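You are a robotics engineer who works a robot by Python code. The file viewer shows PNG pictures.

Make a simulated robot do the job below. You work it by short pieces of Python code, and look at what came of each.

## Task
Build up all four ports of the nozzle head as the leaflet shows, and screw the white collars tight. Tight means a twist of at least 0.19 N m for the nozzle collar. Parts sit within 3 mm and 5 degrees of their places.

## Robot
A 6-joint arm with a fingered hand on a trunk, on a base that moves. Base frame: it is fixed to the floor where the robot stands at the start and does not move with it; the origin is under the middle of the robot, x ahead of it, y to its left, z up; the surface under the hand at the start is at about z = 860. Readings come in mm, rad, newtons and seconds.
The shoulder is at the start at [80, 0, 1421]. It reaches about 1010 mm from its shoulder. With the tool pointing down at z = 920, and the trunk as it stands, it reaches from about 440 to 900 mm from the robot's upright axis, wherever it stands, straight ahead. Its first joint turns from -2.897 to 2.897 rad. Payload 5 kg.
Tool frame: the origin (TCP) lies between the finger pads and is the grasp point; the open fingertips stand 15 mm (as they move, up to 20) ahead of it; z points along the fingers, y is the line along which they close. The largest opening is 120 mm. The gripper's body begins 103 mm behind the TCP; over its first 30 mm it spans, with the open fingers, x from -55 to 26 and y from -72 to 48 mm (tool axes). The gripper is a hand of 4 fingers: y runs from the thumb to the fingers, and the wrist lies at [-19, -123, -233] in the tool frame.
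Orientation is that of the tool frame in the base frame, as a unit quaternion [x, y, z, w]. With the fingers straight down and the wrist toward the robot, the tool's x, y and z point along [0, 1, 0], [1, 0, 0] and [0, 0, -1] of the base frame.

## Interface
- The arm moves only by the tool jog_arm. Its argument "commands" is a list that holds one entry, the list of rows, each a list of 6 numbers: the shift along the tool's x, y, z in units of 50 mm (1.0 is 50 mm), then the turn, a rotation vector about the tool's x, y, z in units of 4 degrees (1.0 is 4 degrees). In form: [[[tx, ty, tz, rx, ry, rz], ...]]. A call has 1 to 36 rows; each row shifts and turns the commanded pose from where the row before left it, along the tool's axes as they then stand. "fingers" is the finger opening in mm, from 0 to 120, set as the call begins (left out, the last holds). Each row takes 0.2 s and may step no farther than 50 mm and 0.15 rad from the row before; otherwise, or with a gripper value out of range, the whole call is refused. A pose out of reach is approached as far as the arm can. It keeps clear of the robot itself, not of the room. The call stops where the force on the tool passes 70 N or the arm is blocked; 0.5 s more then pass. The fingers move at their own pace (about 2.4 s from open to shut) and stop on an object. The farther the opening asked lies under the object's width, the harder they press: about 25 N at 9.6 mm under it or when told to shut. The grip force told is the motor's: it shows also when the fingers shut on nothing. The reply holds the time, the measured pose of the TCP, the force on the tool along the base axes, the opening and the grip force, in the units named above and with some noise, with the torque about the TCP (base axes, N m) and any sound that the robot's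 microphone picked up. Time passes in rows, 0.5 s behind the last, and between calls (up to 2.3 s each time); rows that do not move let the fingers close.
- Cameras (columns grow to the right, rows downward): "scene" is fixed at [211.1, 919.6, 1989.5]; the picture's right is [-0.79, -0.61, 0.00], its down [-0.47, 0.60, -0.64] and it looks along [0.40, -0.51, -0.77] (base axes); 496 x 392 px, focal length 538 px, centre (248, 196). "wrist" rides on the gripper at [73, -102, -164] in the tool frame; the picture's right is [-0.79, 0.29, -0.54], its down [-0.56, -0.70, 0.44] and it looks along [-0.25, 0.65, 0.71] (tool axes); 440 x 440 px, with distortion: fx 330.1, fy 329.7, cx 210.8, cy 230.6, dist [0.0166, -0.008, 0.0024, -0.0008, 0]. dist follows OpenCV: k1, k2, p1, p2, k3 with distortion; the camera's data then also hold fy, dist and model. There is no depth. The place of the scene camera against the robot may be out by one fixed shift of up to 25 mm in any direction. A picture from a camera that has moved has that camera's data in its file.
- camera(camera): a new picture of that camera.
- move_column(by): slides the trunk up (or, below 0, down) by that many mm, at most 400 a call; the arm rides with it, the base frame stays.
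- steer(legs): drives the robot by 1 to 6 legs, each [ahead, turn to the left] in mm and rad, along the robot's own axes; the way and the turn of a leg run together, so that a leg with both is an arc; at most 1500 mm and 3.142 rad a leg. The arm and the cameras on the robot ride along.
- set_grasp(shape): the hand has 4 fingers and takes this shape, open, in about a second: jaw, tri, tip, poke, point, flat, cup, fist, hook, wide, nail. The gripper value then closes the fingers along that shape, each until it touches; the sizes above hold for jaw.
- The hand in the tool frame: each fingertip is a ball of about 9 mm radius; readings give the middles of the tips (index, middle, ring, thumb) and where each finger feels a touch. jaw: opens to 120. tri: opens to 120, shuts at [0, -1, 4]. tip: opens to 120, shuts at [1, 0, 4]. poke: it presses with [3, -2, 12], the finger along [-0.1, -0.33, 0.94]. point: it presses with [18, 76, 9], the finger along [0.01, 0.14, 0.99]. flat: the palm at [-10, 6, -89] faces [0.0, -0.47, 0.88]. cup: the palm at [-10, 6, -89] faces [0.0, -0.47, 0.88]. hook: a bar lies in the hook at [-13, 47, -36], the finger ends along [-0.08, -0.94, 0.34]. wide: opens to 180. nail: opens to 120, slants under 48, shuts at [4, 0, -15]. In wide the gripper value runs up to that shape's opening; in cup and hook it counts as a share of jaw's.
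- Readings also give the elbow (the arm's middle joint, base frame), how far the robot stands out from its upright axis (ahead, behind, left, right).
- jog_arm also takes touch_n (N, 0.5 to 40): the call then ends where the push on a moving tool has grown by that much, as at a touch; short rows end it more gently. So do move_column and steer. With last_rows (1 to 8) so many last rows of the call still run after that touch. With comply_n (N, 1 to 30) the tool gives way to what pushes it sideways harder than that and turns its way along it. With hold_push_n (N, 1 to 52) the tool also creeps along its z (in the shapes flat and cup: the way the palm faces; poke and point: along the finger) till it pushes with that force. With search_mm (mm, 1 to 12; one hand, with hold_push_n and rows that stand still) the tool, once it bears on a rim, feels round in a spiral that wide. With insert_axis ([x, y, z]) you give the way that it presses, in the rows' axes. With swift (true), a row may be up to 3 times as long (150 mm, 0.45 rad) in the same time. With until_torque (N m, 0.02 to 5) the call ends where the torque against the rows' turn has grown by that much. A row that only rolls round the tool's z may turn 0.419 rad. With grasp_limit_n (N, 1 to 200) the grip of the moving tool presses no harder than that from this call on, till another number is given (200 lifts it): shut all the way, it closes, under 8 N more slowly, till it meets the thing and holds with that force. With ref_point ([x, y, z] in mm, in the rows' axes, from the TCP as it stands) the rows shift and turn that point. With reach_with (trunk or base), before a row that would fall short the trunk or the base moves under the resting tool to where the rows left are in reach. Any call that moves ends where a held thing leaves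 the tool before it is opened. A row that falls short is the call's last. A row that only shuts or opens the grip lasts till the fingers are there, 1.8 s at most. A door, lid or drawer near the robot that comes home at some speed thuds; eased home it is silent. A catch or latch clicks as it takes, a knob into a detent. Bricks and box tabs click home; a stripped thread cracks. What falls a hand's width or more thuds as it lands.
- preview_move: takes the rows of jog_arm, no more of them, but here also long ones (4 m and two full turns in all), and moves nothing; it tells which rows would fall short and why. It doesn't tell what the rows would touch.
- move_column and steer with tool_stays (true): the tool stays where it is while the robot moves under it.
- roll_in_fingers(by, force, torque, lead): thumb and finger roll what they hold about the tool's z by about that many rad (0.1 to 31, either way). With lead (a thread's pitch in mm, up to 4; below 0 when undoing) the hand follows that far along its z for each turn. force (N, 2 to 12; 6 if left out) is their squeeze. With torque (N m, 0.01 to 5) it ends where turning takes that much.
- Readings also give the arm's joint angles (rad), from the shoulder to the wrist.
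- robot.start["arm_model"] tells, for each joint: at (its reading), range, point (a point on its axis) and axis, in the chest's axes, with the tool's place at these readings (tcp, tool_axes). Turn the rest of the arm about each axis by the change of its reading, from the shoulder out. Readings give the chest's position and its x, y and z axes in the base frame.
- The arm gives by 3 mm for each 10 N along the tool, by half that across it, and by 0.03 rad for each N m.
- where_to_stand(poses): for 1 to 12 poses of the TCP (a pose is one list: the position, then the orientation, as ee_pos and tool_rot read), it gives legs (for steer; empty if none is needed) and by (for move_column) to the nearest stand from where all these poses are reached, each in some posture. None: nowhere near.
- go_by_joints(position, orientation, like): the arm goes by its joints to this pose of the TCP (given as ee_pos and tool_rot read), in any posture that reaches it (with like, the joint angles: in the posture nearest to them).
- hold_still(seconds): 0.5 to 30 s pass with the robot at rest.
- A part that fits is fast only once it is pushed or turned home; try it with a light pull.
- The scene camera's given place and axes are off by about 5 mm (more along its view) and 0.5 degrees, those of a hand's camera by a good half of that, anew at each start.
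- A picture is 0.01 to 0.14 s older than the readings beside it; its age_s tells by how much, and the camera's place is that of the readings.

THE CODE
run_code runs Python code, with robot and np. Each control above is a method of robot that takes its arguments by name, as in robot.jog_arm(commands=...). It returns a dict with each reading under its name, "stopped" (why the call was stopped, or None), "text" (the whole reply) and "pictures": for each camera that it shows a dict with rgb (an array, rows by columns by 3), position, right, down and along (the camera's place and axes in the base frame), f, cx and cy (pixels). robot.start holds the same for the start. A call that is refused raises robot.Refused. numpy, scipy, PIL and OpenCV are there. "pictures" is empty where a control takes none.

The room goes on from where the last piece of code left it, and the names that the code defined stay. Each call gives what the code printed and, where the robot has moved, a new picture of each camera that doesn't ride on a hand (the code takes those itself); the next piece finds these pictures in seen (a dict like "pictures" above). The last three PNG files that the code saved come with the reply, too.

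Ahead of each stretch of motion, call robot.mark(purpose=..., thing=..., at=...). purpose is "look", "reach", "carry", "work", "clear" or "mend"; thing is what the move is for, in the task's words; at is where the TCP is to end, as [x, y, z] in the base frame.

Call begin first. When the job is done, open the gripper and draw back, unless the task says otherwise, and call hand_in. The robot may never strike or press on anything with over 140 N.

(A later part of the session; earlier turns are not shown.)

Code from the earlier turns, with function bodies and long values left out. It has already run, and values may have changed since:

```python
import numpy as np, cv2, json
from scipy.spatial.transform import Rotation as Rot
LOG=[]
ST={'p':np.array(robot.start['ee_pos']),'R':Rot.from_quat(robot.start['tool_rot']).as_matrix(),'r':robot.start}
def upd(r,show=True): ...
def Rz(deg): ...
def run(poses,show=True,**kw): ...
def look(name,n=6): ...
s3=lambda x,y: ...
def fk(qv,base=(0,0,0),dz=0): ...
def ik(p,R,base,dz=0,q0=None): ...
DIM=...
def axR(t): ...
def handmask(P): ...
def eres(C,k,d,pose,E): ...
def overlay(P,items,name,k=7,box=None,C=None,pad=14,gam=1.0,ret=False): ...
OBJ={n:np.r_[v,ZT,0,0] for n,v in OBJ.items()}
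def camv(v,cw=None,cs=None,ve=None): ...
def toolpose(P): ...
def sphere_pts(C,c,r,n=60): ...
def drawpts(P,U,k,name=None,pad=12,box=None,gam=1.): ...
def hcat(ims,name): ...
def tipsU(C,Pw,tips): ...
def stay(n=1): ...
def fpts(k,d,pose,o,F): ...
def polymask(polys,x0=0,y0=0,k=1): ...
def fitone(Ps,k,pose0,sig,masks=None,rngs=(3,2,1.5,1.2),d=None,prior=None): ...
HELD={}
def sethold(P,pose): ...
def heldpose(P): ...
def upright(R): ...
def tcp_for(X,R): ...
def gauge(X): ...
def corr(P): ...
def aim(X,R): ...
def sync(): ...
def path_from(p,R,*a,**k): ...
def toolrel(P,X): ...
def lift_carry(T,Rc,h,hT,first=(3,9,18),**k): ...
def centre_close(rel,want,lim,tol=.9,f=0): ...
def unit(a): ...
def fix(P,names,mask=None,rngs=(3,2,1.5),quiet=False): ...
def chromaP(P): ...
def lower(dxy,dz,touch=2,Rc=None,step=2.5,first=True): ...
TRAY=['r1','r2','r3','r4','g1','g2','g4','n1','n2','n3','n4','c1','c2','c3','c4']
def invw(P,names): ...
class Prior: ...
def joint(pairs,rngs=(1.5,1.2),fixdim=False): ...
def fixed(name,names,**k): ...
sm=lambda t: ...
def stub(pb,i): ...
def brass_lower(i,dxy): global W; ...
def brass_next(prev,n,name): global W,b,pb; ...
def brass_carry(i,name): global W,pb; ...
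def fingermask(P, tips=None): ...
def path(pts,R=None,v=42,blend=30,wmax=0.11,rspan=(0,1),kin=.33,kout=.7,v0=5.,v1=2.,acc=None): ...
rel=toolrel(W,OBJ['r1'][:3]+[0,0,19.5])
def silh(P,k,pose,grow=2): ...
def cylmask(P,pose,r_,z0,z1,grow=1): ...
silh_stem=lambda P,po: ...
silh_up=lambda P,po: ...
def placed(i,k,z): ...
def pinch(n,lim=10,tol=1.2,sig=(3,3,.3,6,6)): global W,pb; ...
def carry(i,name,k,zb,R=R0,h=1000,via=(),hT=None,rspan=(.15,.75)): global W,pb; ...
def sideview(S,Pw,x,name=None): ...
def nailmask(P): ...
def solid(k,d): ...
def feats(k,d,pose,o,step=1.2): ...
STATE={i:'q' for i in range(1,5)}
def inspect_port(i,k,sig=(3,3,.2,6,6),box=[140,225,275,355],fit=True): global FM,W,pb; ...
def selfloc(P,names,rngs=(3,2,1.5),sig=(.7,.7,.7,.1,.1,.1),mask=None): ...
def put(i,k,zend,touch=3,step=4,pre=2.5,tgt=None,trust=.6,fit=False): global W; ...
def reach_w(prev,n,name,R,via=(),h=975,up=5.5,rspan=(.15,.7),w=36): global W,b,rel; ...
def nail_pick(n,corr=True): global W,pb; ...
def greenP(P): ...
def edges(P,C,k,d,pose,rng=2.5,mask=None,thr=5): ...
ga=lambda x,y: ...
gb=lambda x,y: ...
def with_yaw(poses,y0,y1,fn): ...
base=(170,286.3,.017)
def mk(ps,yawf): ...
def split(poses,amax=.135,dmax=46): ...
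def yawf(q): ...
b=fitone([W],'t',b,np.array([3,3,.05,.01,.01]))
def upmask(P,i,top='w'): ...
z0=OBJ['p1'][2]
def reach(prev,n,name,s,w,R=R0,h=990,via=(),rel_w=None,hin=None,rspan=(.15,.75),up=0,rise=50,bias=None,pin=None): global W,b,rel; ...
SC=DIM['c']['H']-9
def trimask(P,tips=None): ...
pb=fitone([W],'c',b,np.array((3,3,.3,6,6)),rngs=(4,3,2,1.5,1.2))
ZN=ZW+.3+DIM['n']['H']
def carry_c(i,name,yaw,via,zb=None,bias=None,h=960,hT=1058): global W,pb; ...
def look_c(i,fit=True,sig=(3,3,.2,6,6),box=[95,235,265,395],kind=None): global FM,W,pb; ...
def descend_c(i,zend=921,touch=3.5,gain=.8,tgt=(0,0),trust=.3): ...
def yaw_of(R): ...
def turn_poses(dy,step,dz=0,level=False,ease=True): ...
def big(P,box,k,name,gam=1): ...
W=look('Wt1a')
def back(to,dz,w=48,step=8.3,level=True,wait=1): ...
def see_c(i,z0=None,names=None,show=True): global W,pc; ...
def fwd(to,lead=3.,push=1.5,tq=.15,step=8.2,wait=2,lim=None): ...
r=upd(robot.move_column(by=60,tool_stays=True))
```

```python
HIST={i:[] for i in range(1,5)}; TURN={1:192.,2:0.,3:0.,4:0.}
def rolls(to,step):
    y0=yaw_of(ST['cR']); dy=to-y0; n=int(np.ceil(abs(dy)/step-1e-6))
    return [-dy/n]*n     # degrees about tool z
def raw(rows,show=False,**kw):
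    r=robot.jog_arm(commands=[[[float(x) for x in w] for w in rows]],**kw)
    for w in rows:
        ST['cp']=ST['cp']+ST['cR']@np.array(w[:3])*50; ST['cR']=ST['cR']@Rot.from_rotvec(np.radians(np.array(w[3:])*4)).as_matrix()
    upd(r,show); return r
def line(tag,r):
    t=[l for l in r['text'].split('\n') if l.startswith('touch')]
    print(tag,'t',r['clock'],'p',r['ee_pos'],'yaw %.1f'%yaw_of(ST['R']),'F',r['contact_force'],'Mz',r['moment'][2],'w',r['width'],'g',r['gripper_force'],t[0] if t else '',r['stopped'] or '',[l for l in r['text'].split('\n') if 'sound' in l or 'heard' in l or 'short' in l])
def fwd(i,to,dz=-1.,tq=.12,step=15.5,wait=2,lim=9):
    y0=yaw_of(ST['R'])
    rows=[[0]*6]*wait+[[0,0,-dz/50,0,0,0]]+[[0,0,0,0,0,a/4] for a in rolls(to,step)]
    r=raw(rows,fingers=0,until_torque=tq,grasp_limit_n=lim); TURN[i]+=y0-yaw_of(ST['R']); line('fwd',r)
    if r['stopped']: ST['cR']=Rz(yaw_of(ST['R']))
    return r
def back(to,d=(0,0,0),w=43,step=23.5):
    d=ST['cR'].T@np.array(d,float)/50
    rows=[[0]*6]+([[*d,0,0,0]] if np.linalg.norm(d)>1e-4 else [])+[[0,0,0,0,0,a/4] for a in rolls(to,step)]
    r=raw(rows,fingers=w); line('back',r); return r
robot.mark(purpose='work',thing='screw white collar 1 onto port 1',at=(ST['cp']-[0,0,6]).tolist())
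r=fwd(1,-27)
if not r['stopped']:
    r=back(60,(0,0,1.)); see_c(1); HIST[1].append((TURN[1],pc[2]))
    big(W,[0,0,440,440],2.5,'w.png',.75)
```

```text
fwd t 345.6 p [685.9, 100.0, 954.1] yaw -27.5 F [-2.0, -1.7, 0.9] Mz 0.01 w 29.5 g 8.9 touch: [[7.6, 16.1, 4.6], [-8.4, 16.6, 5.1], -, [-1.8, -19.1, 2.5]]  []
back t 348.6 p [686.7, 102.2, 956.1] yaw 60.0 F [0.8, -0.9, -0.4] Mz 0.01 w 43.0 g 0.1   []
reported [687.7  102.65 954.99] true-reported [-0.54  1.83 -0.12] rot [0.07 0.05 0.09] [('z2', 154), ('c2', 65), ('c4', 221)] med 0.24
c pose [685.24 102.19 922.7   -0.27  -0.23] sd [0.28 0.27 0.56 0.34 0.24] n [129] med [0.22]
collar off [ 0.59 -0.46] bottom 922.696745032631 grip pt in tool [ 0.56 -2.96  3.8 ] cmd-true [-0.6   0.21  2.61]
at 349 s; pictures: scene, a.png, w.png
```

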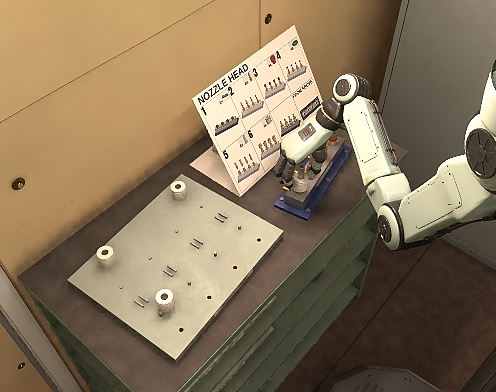

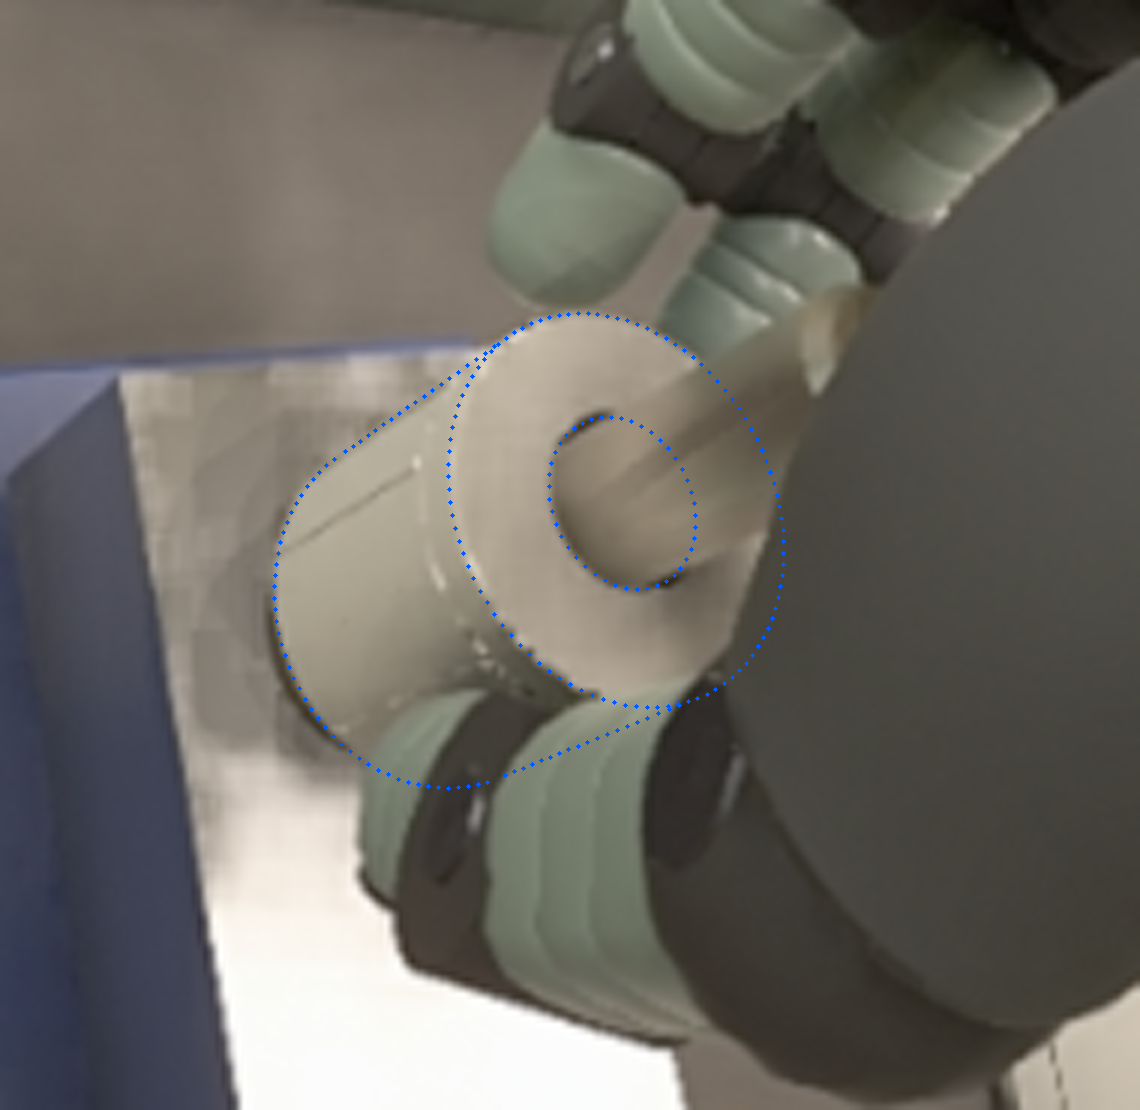

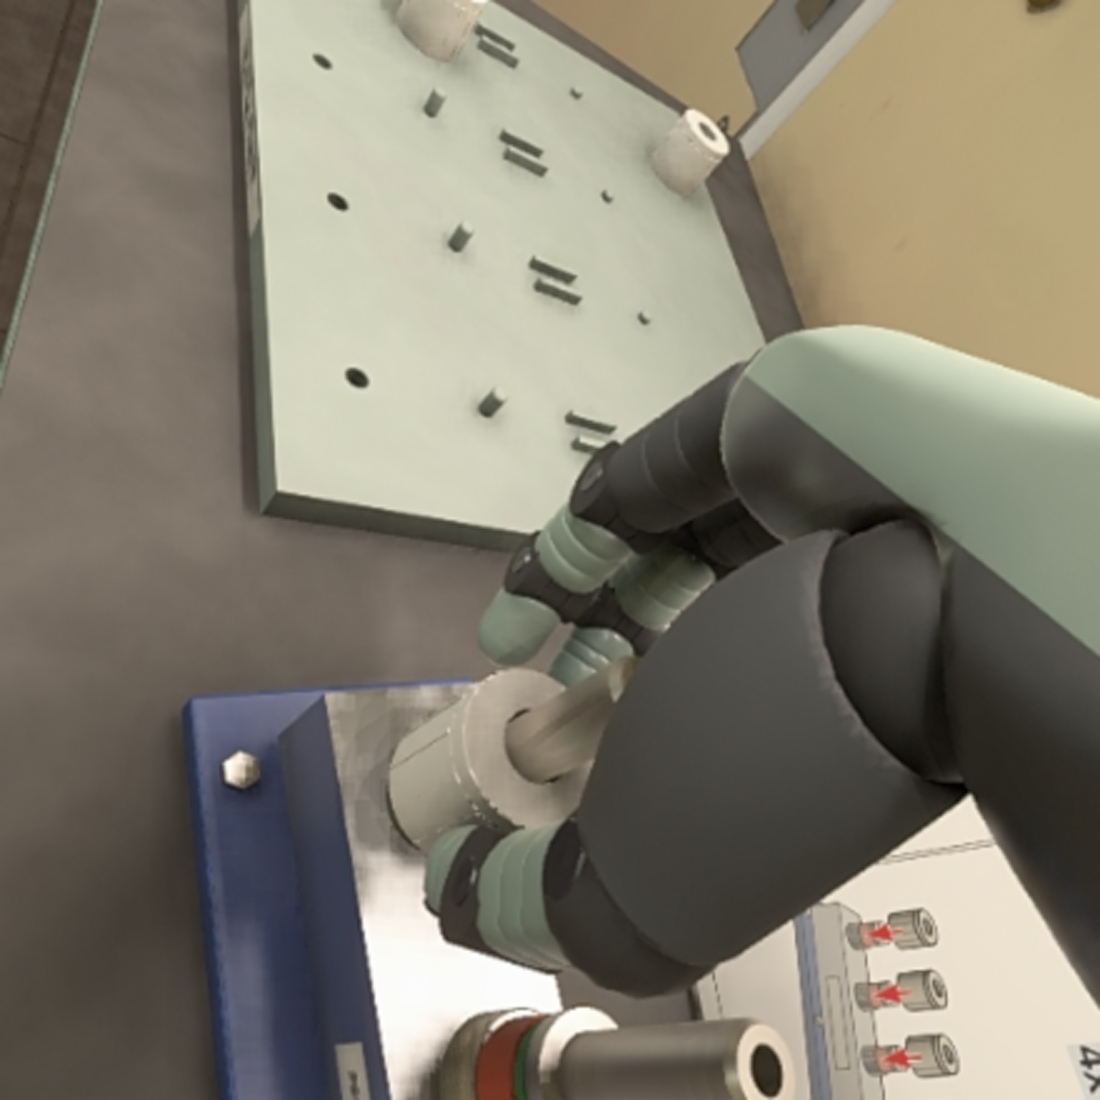

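```python
import io,contextlib
def quiet_see(i):
    with contextlib.redirect_stdout(io.StringIO()): see_c(i)
    g=toolrel(W,pc[:3]+[0,0,SC]); HIST[i].append((TURN[i],pc[2])); print('   turned %.0f bottom %.2f'%(TURN[i],pc[2]),'off',pc[:2]-OBJ['p%d'%i][:2],'tilt',pc[3:],'in tool',g); return g
for k in range(5):
    r=fwd(1,-27,dz=-.9)
    if r['stopped'] or r['moment'][2]>.1: break
    r=back(60,(0,0,.55)); g=quiet_see(1)
```

```text
fwd t 351.7 p [687.2, 102.2, 953.4] yaw -27.2 F [0.3, -2.5, -0.5] Mz 0.03 w 30.5 g 9.3 touch: [[8.2, 15.6, 4.7], [-7.8, 15.7, 4.3], -, [-0.8, -20.1, 3.1]]  []
back t 354.4 p [687.3, 102.5, 953.7] yaw 60.0 F [-0.2, -0.6, -0.7] Mz -0.02 w 44.2 g 0.0   []
   turned 354 bottom 922.45 off [ 0.24 -0.16] tilt [-0.28 -0.01] in tool [ 1.73 -2.01  4.15]
fwd t 357.5 p [687.6, 101.8, 953.2] yaw -27.5 F [2.1, -2.5, 0.2] Mz 0.01 w 29.5 g 8.3 touch: [[8.0, 15.7, 5.0], [-9.1, 16.0, 4.8], -, [0.8, -20.9, 2.8]]  []
back t 360.3 p [685.8, 102.6, 954.4] yaw 60.0 F [0.6, -0.8, 0.3] Mz 0.02 w 42.1 g 0.0   []
   turned 441 bottom 920.99 off [ 0.47 -0.93] tilt [0.19 0.06] in tool [ 0.88 -1.97  5.  ]
fwd t 363.0 p [686.5, 100.3, 953.6] yaw -27.1 F [1.1, -1.8, 0.2] Mz 0.07 w 31.3 g 9.2 touch: [[8.3, 16.5, 4.8], [-8.7, 16.2, 3.8], -, [0.4, -20.2, 2.4]]  []
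back t 365.8 p [685.5, 100.7, 954.3] yaw 60.0 F [0.1, 0.3, -0.3] Mz 0.01 w 42.9 g 0.0   []
   turned 528 bottom 921.67 off [ 0.95 -0.43] tilt [ 0.23 -0.07] in tool [ 1.84 -2.34  3.13]
fwd t 368.4 p [688.9, 101.5, 951.7] yaw -27.0 F [0.9, -1.6, 0.2] Mz 0.02 w 29.5 g 9.3 touch: [[8.9, 16.9, 6.1], [-10.2, 16.1, 5.5], -, [-0.8, -21.1, 4.1]]  []
back t 371.2 p [688.0, 102.4, 953.5] yaw 59.9 F [0.3, -0.9, 0.2] Mz 0.01 w 41.7 g 0.1   []
   turned 615 bottom 921.24 off [ 0.89 -0.41] tilt [-0.04 -0.13] in tool [ 1.55 -2.77  3.21]
fwd t 374.1 p [687.4, 101.0, 953.0] yaw -27.1 F [0.5, -0.5, 0.3] Mz 0.05 w 28.9 g 8.8 touch: [[9.5, 16.0, 5.7], [-7.4, 16.9, 5.1], -, [-0.4, -20.1, 3.4]]  []
back t 377.0 p [688.0, 101.6, 952.6] yaw 60.0 F [0.3, 0.1, -0.3] Mz 0.02 w 43.2 g 0.1   []
   turned 702 bottom 920.33 off [ 0.28 -0.  ] tilt [-0.27  0.01] in tool [ 2.61 -1.97  4.7 ]
at 377 s; pictures: scene, a.png
```

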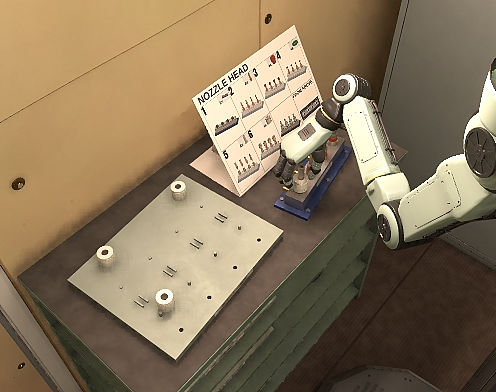

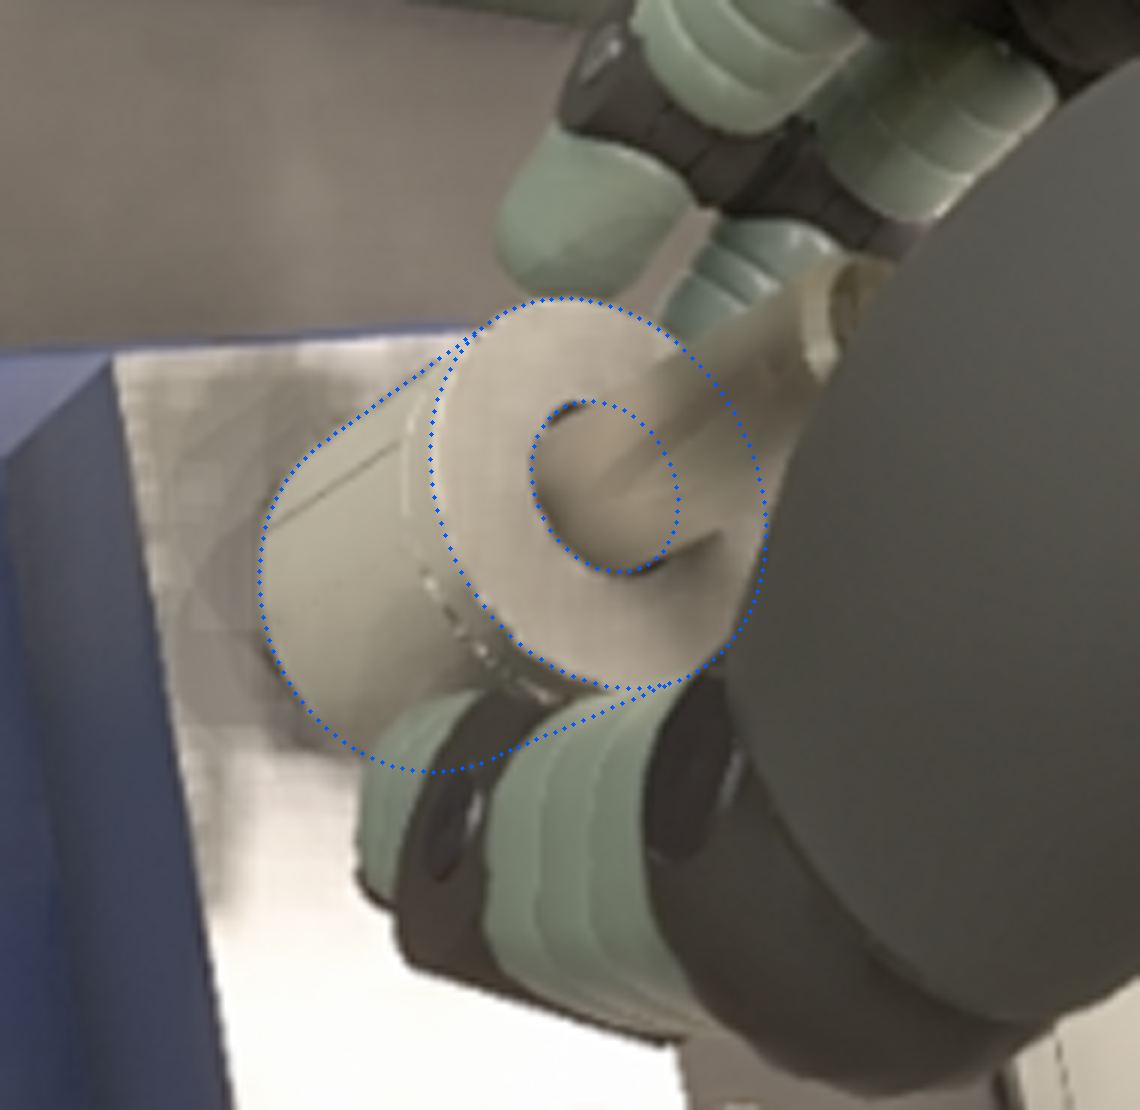

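```python
for k in range(6):
    r=fwd(1,-27,dz=-.5,step=12.5 if k<2 else 9.8,tq=.12)
    if r['stopped'] or r['moment'][2]>.1: break
    r=back(60); g=quiet_see(1)
```

```text
fwd t 380.0 p [687.6, 100.0, 951.1] yaw -27.3 F [-0.4, -2.5, 0.0] Mz 0.02 w 28.8 g 8.9 touch: [[8.7, 15.8, 4.9], [-8.5, 15.5, 4.3], -, [-0.2, -20.1, 3.1]]  []
back t 382.6 p [686.8, 101.6, 953.0] yaw 59.7 F [0.3, -0.1, -0.6] Mz 0.01 w 43.5 g 0.0   []
   turned 789 bottom 920.03 off [ 0.19 -0.01] tilt [-0.22 -0.07] in tool [ 1.82 -1.97  4.44]
fwd t 385.9 p [685.6, 100.3, 952.5] yaw -27.5 F [3.0, -0.8, -0.1] Mz -0.01 w 28.7 g 9.3 touch: [[8.2, 16.8, 4.8], [-9.2, 16.1, 4.6], -, [0.2, -19.5, 4.2]]  []
back t 388.5 p [688.9, 102.2, 952.5] yaw 60.1 F [-0.1, 0.0, 0.4] Mz 0.01 w 42.8 g 0.1   []
   turned 876 bottom 919.31 off [ 0.23 -0.  ] tilt [0.02 0.07] in tool [ 1.47 -2.89  4.24]
fwd t 391.7 p [686.8, 101.4, 951.9] yaw -27.5 F [0.0, -3.6, -1.0] Mz 0.02 w 28.5 g 8.9 touch: [[8.2, 16.1, 4.3], [-8.8, 16.4, 4.0], -, [0.0, -20.2, 4.7]]  []
back t 394.2 p [687.1, 102.0, 950.7] yaw 60.0 F [0.6, -0.3, 0.1] Mz -0.01 w 42.4 g 0.1   []
   turned 964 bottom 918.43 off [ 0.46 -0.05] tilt [0.04 0.12] in tool [ 1.8  -2.01  4.07]
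fwd t 397.6 p [687.2, 101.0, 951.5] yaw -27.6 F [3.1, -2.6, 0.0] Mz 0.04 w 27.5 g 9.3 touch: [[8.1, 15.7, 6.6], [-9.4, 15.2, 4.1], -, [1.1, -20.5, 3.8]]  []
back t 400.4 p [686.0, 101.6, 950.4] yaw 60.0 F [0.5, -0.3, 0.3] Mz 0.01 w 43.2 g 0.0   []
   turned 1052 bottom 918.35 off [0.09 0.  ] tilt [-0.17 -0.02] in tool [ 1.4  -2.54  5.1 ]
fwd t 403.9 p [687.6, 101.1, 949.5] yaw -13.2 F [1.0, -2.2, -0.2] Mz 0.11 w 29.8 g 8.4 touch: [[7.7, 15.8, 5.6], [-9.0, 15.5, 4.9], -, [1.1, -20.9, 3.0]] stopped in row 12: the torque grew by the amount asked; the commanded pose is now the measured one []
at 404 s; pictures: scene, a.png
```

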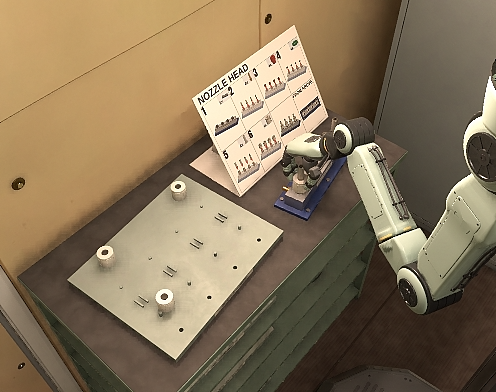

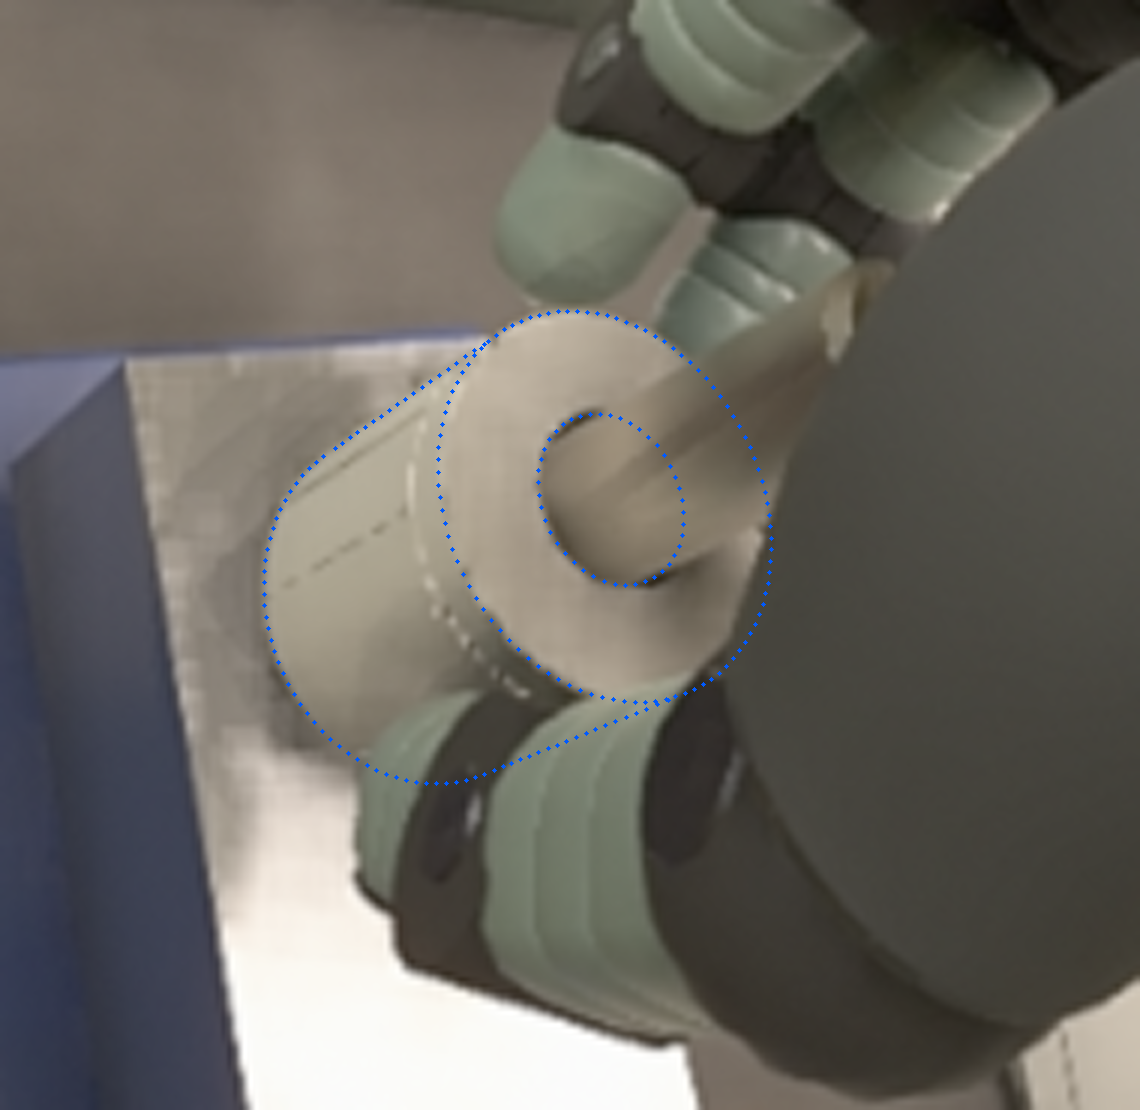

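```python
x=robot.camera(camera='wrist'); print([k for k in x])
def torque(n=12):
    xs=[robot.camera(camera='wrist') for k in range(n)]
    if 'moment' not in xs[0]: return None
    M=np.array([x['moment'] for x in xs]); F=np.array([x['contact_force'] for x in xs]); print('   M',M.mean(0).round(3).tolist(),'sd',M.std(0).round(3).tolist(),'F',F.mean(0)); return M[:,2].mean()
torque()
```

```text
['stopped', 'text', 'taken', 'pictures']
at 404 s; pictures: none, as the robot has not moved
```

```python
ST['cp']=ST['p'].copy()+[0,0,0]; ST['cR']=ST['R'].copy()
def tighten(i,to,tq,step=2.3,lim=15,wait=1):
    y0=yaw_of(ST['R'])
    rows=[[0]*6]*wait+[[0,0,0,0,0,a/4] for a in rolls(to,step)]
    r=raw(rows,fingers=0,until_torque=tq,grasp_limit_n=lim); TURN[i]+=y0-yaw_of(ST['R']); line('tight',r); print(r['moment'],r['fingertips'])
    if r['stopped']: sync()
    return r
Wb=look('Wtb1')
r=tighten(1,-28,.17)
Wa=look('Wta1')
hcat([np.clip(cv2.resize(X['rgb'][240:370,140:270],None,fx=7,fy=7,interpolation=cv2.INTER_CUBIC),0,255).astype(np.uint8) for X in (Wb,Wa)],'a.png')
```

```text
tight t 405.4 p [687.8, 101.3, 949.2] yaw -17.4 F [0.4, -0.3, 0.3] Mz 0.26 w 30.4 g 15.0 touch: [[7.8, 16.1, 4.4], [-8.6, 16.8, 5.3], -, [0.7, -20.9, 3.6]] stopped in row 4: the torque grew by the amount asked; the commanded pose is now the measured one []
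[0.0, 0.02, 0.26] [[11.2, 20.9, 4.1], [-11.6, 21.8, 4.6], [-33.2, -5.4, -78.9], [-0.7, -28.1, 2.6]]
at 405 s; pictures: scene, a.png
```

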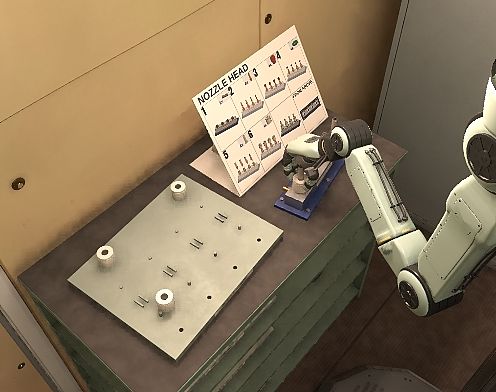

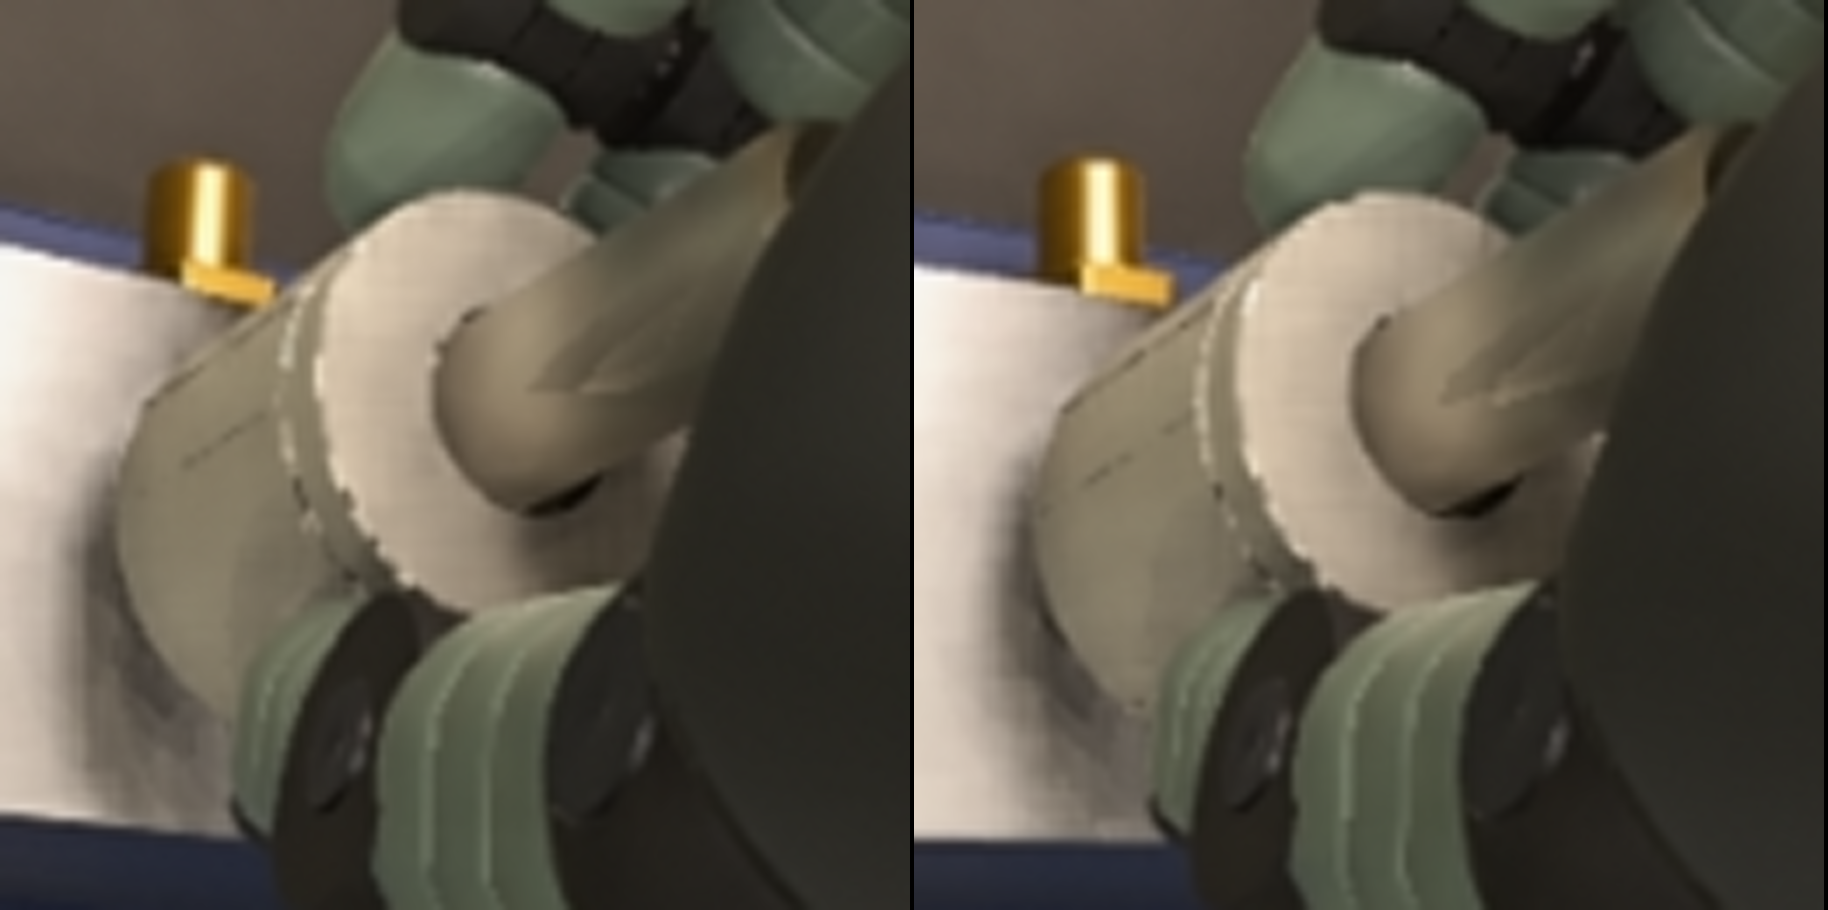

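```python
FINAL={1:.26}; ZC=917.9
DIM['y']={'so':[(DIM['c']['r'],ZC-z0,ZC-z0+DIM['c']['H']),(DIM['n']['rs'],ZC-z0+DIM['c']['H'],ZN-z0)],'rh':DIM['n']['rh'],'H':ZN-z0}
for i in range(1,5): OBJ['y%d'%i]=OBJ['p%d'%i].copy()
STATE[1]='y'; CPIN=np.array([.8,-1.9,4.5])
reach('white collar on port 1','c2','white collar 2',SC,58,h=990,hin=970,rise=68,bias=[-1.,0,0],pin=CPIN,rspan=(.2,.75))
```

```text
t 406.9 p [687.5, 103.4, 950.0] rv [  0.41  -0.57 -17.98] F [0.2, -0.2, 0.7] M [0.02, 0.02, 0.0] w 58.0 g 0.2 stop: None
    mean force: [0.33, -0.58, 0.45] | joints allow a turn about the tool's z of: [1.571, -1.571]
    cmd-meas [ 0.3 -2.1 -0.8] [0.02 0.16 0.57]
t 411.4 p [750.3, 552.3, 911.0] rv [-0.24 -0.24 -0.97] F [-0.2, 0.3, 0.7] M [-0.04, 0.02, 0.03] w 58.3 g 0.0 stop: None
    joints allow a turn about the tool's z of: [2.094, -2.793]
    cmd-meas [-5.35 -0.77  0.04] [0.24 0.24 0.97]
reported [749.69 552.11 911.84] true-reported [-0.26  0.15 -0.17] rot [ 0.02  0.04 -0.01] [('c4', 213), ('c2', 160)] med 0.2
c pose [744.02 552.3  878.18  -0.    -0.  ] sd [0.08 0.07 0.05 0.01 0.01] n [152] med [0.25]
cmd-true [-4.48 -0.74 -0.64] in tool [-0.02 -5.43  5.12]
at 411 s; pictures: scene, a.png
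```

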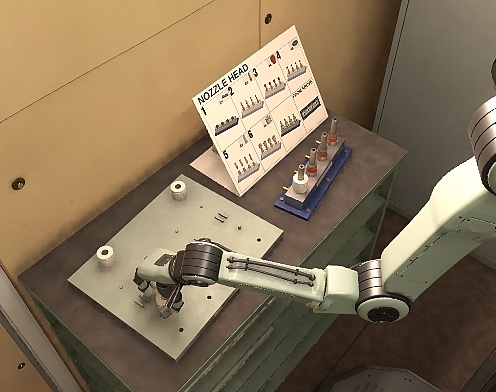

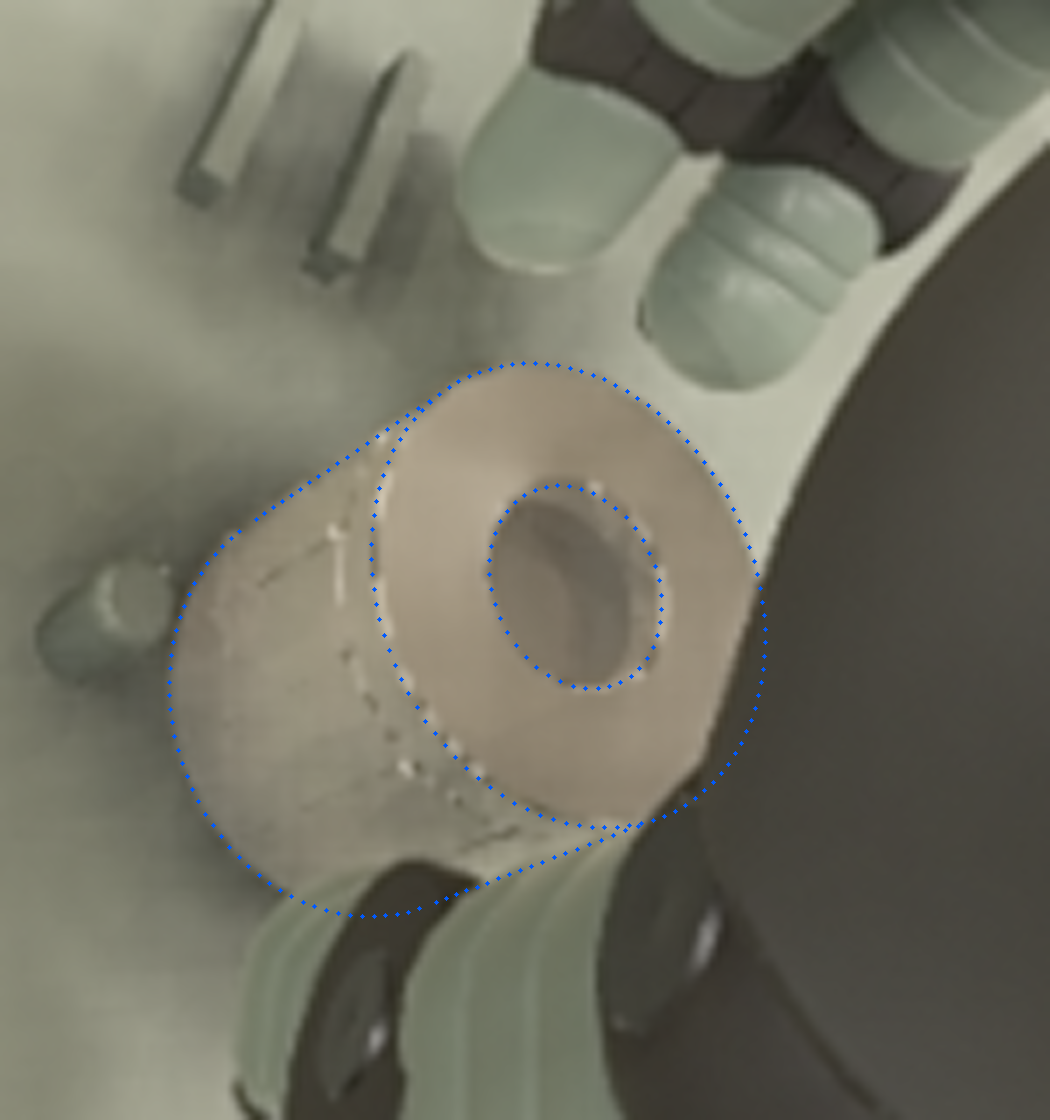

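```python
def pinch_c(n,lim=10):
    global W,pb
    assert np.linalg.norm((rel-CPIN)[:2])<6 and abs(rel[2]-CPIN[2])<2.5
    e=(rel-CPIN)[:2]
    if abs(e[0])>1.6 or abs(e[1])>2: run([(ST['cp']+ST['cR']@np.r_[e,0],ST['cR'])])
    r=run(stay(1),fingers=0,grasp_limit_n=lim)
    W=look('Wh'+n); W['mask']=trimask(W)
    try: fix(W,invw(W,TRAY)); sz=.3
    except ValueError: sz=.7
    pb=fitone([W],'c',b,np.array((3,3,sz,3,3)),rngs=(5,3,2,1.5,1.2)); sethold(W,pb)
    overlay(W,[('c',pb)],'b.png',7,[140,240,265,365],gam=.7)
ST['cR']=Rot.from_euler('z',-.55,degrees=True).as_matrix()@ST['cR']; ST['cp']=toolpose(W)[0]+[-1.5,2,1]
pinch_c('c2')
assert np.abs(np.degrees(HELD['a'][:2])).max()<4
BIAS=np.array([.5,2.2,1.3])
carry_c(2,'white collar 2',35,[np.array([715,200,1056.])],h=960)
```

```text
t 411.9 p [746.3, 551.8, 912.0] rv [-0.24 -0.24 -0.97] F [0.0, 1.4, 0.2] M [-0.01, 0.02, -0.02] w 58.3 g 0.1 stop: None
    joints allow a turn about the tool's z of: [2.269, -2.967]
    cmd-meas [-1.91  1.67  0.67] [0.24 0.24 0.42]
t 413.6 p [746.6, 551.9, 912.1] rv [-0.24 -0.24 -0.97] F [-1.0, 0.2, 0.6] M [0.02, 0.03, 0.01] w 31.4 g 9.6 stop: None
    mean force: [-0.07, -0.23, 0.1] | touch: [[7.5, 17.9, 5.3], [-8.1, 18.1, 5.1], -, [-0.3, -17.6, 3.2]] | joints allow a turn about the tool's z of: [2.269, -2.967]
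    cmd-meas [-2.21  1.57  0.57] [0.24 0.24 0.42]
reported [745.8  552.15 911.73] true-reported [ 0.06 -0.42  0.18] rot [-0.02 -0.01 -0.03] [('c4', 220)] med 0.2
c pose [744.76 552.45 878.03   0.09   0.07] sd [0.22 0.14 0.25 0.23 0.3 ] n [148] med [0.2]
held [ 0.86 -1.29 33.87] axis deg [-0.36  0.36]
t 418.3 p [695.7, 35.9, 1040.3] rv [-0.41 -0.58 35.08] F [0.1, -0.1, -0.6] M [0.0, -0.02, 0.04] w 29.2 g 9.7 stop: None
    touch: [[9.2, 16.0, 5.7], [-7.6, 16.8, 4.4], -, [-0.1, -18.3, 3.8]] | joints allow a turn about the tool's z of: [2.269, -0.175]
    cmd-meas [-0.17  1.73 -0.76] [ 0.13  0.16 -0.08]
reported [ 696.56   34.98 1039.17] true-reported [0.29 1.23 0.49] rot [ 0.05 -0.03  0.1 ] [('y1', 226), ('z2', 214), ('z3', 271), ('c3', 230)] med 0.29
c pose [ 695.21   35.95 1005.75   -0.5    -0.52] sd [0.19 0.15 0.18 0.27 0.25] n [150] med [0.19]
held [ 1.15 -1.76 33.88] axis deg [-0.01  0.31]
off bottom [1.43 0.62] top [1.1  0.94] cmd-true [-1.32  1.41 -0.12]
at 418 s; pictures: scene, b.png, a.png
```

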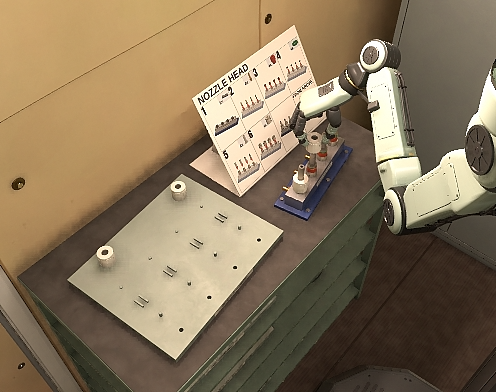

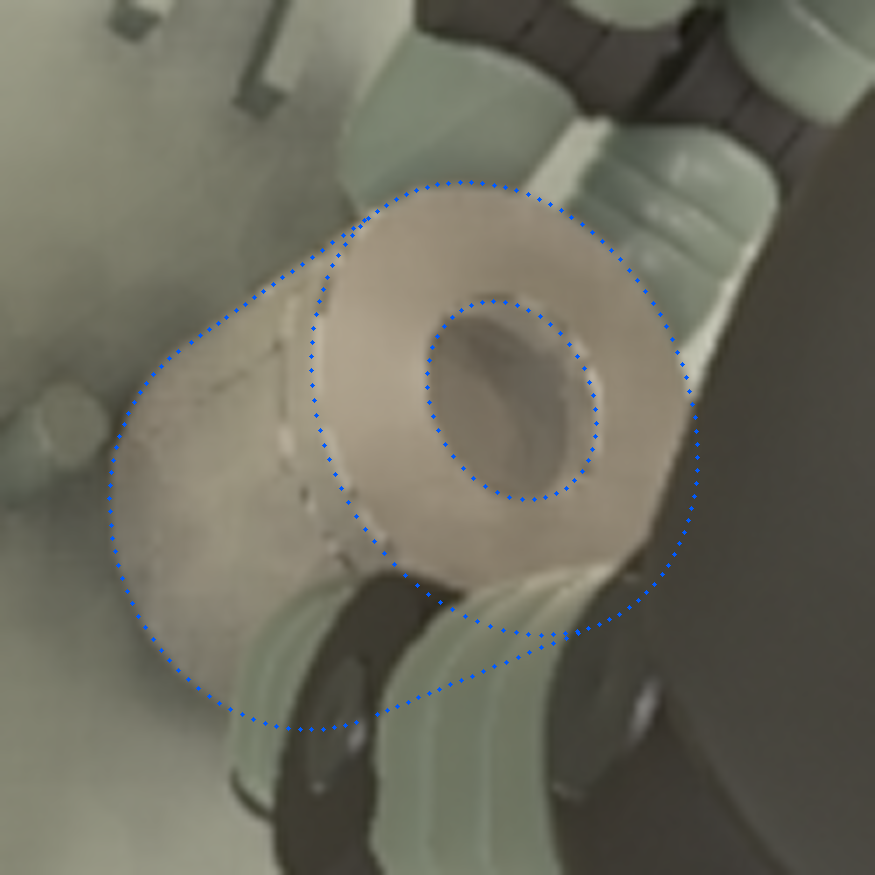

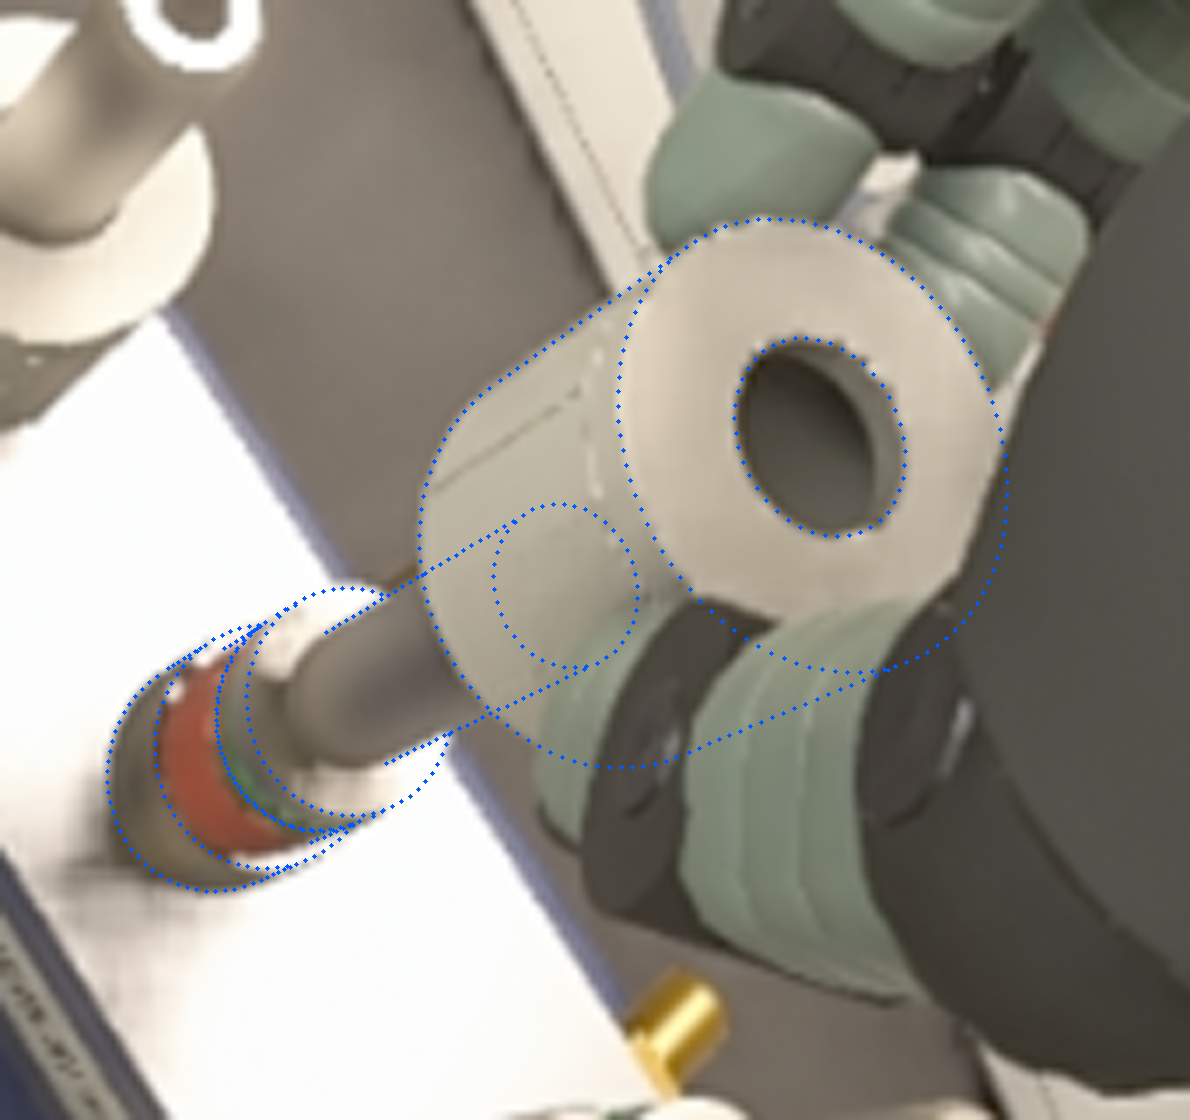

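```python
Wh=W
r=descend_c(2,zend=920,trust=.1)
STATE[2]='s'
look_c(2,fit=False,box=[110,215,280,385])
overlay(Wh,[('y',OBJ['y1']),('z',OBJ['z3'])],'b.png',3.5,[0,150,330,440],gam=.8)
```

```text
dxy [-0.98 -0.8 ]
25
t 423.4 p [694.6, 34.1, 958.6] rv [ 0.   -0.16 35.08] F [-1.3, -0.6, 0.6] M [-0.01, 0.04, -0.02] w 28.7 g 9.9 stop: stopped in row 23: the force on the tool changed by as much as was asked; the commanded pose now lies on the row's line, as far along as the tool got
    touch: [[8.8, 16.4, 5.2], [-7.9, 16.9, 4.3], -, [0.4, -19.0, 4.5]] | joints allow a turn about the tool's z of: [2.618, -0.524] | stopped in row 23: the force on the tool changed by as much as was asked; the commanded pose now lies on the row's line, as far along as the tool got
    cmd-meas [-0.05  2.73 -5.7 ] [ 0.26  0.06 -0.08]
reported [695.03  34.88 957.05] true-reported [0.67 0.56 1.08] rot [ 0.03 -0.16 -0.01] [('y1', 229), ('z3', 180), ('c3', 229)] med 0.22
[693.94  35.39 924.22  -0.15  -0.29]
off bottom [0.16 0.05] top [-0.03  0.15] cmd-true [-1.16  1.38  1.67]
at 423 s; pictures: scene, a.png, b.png
```

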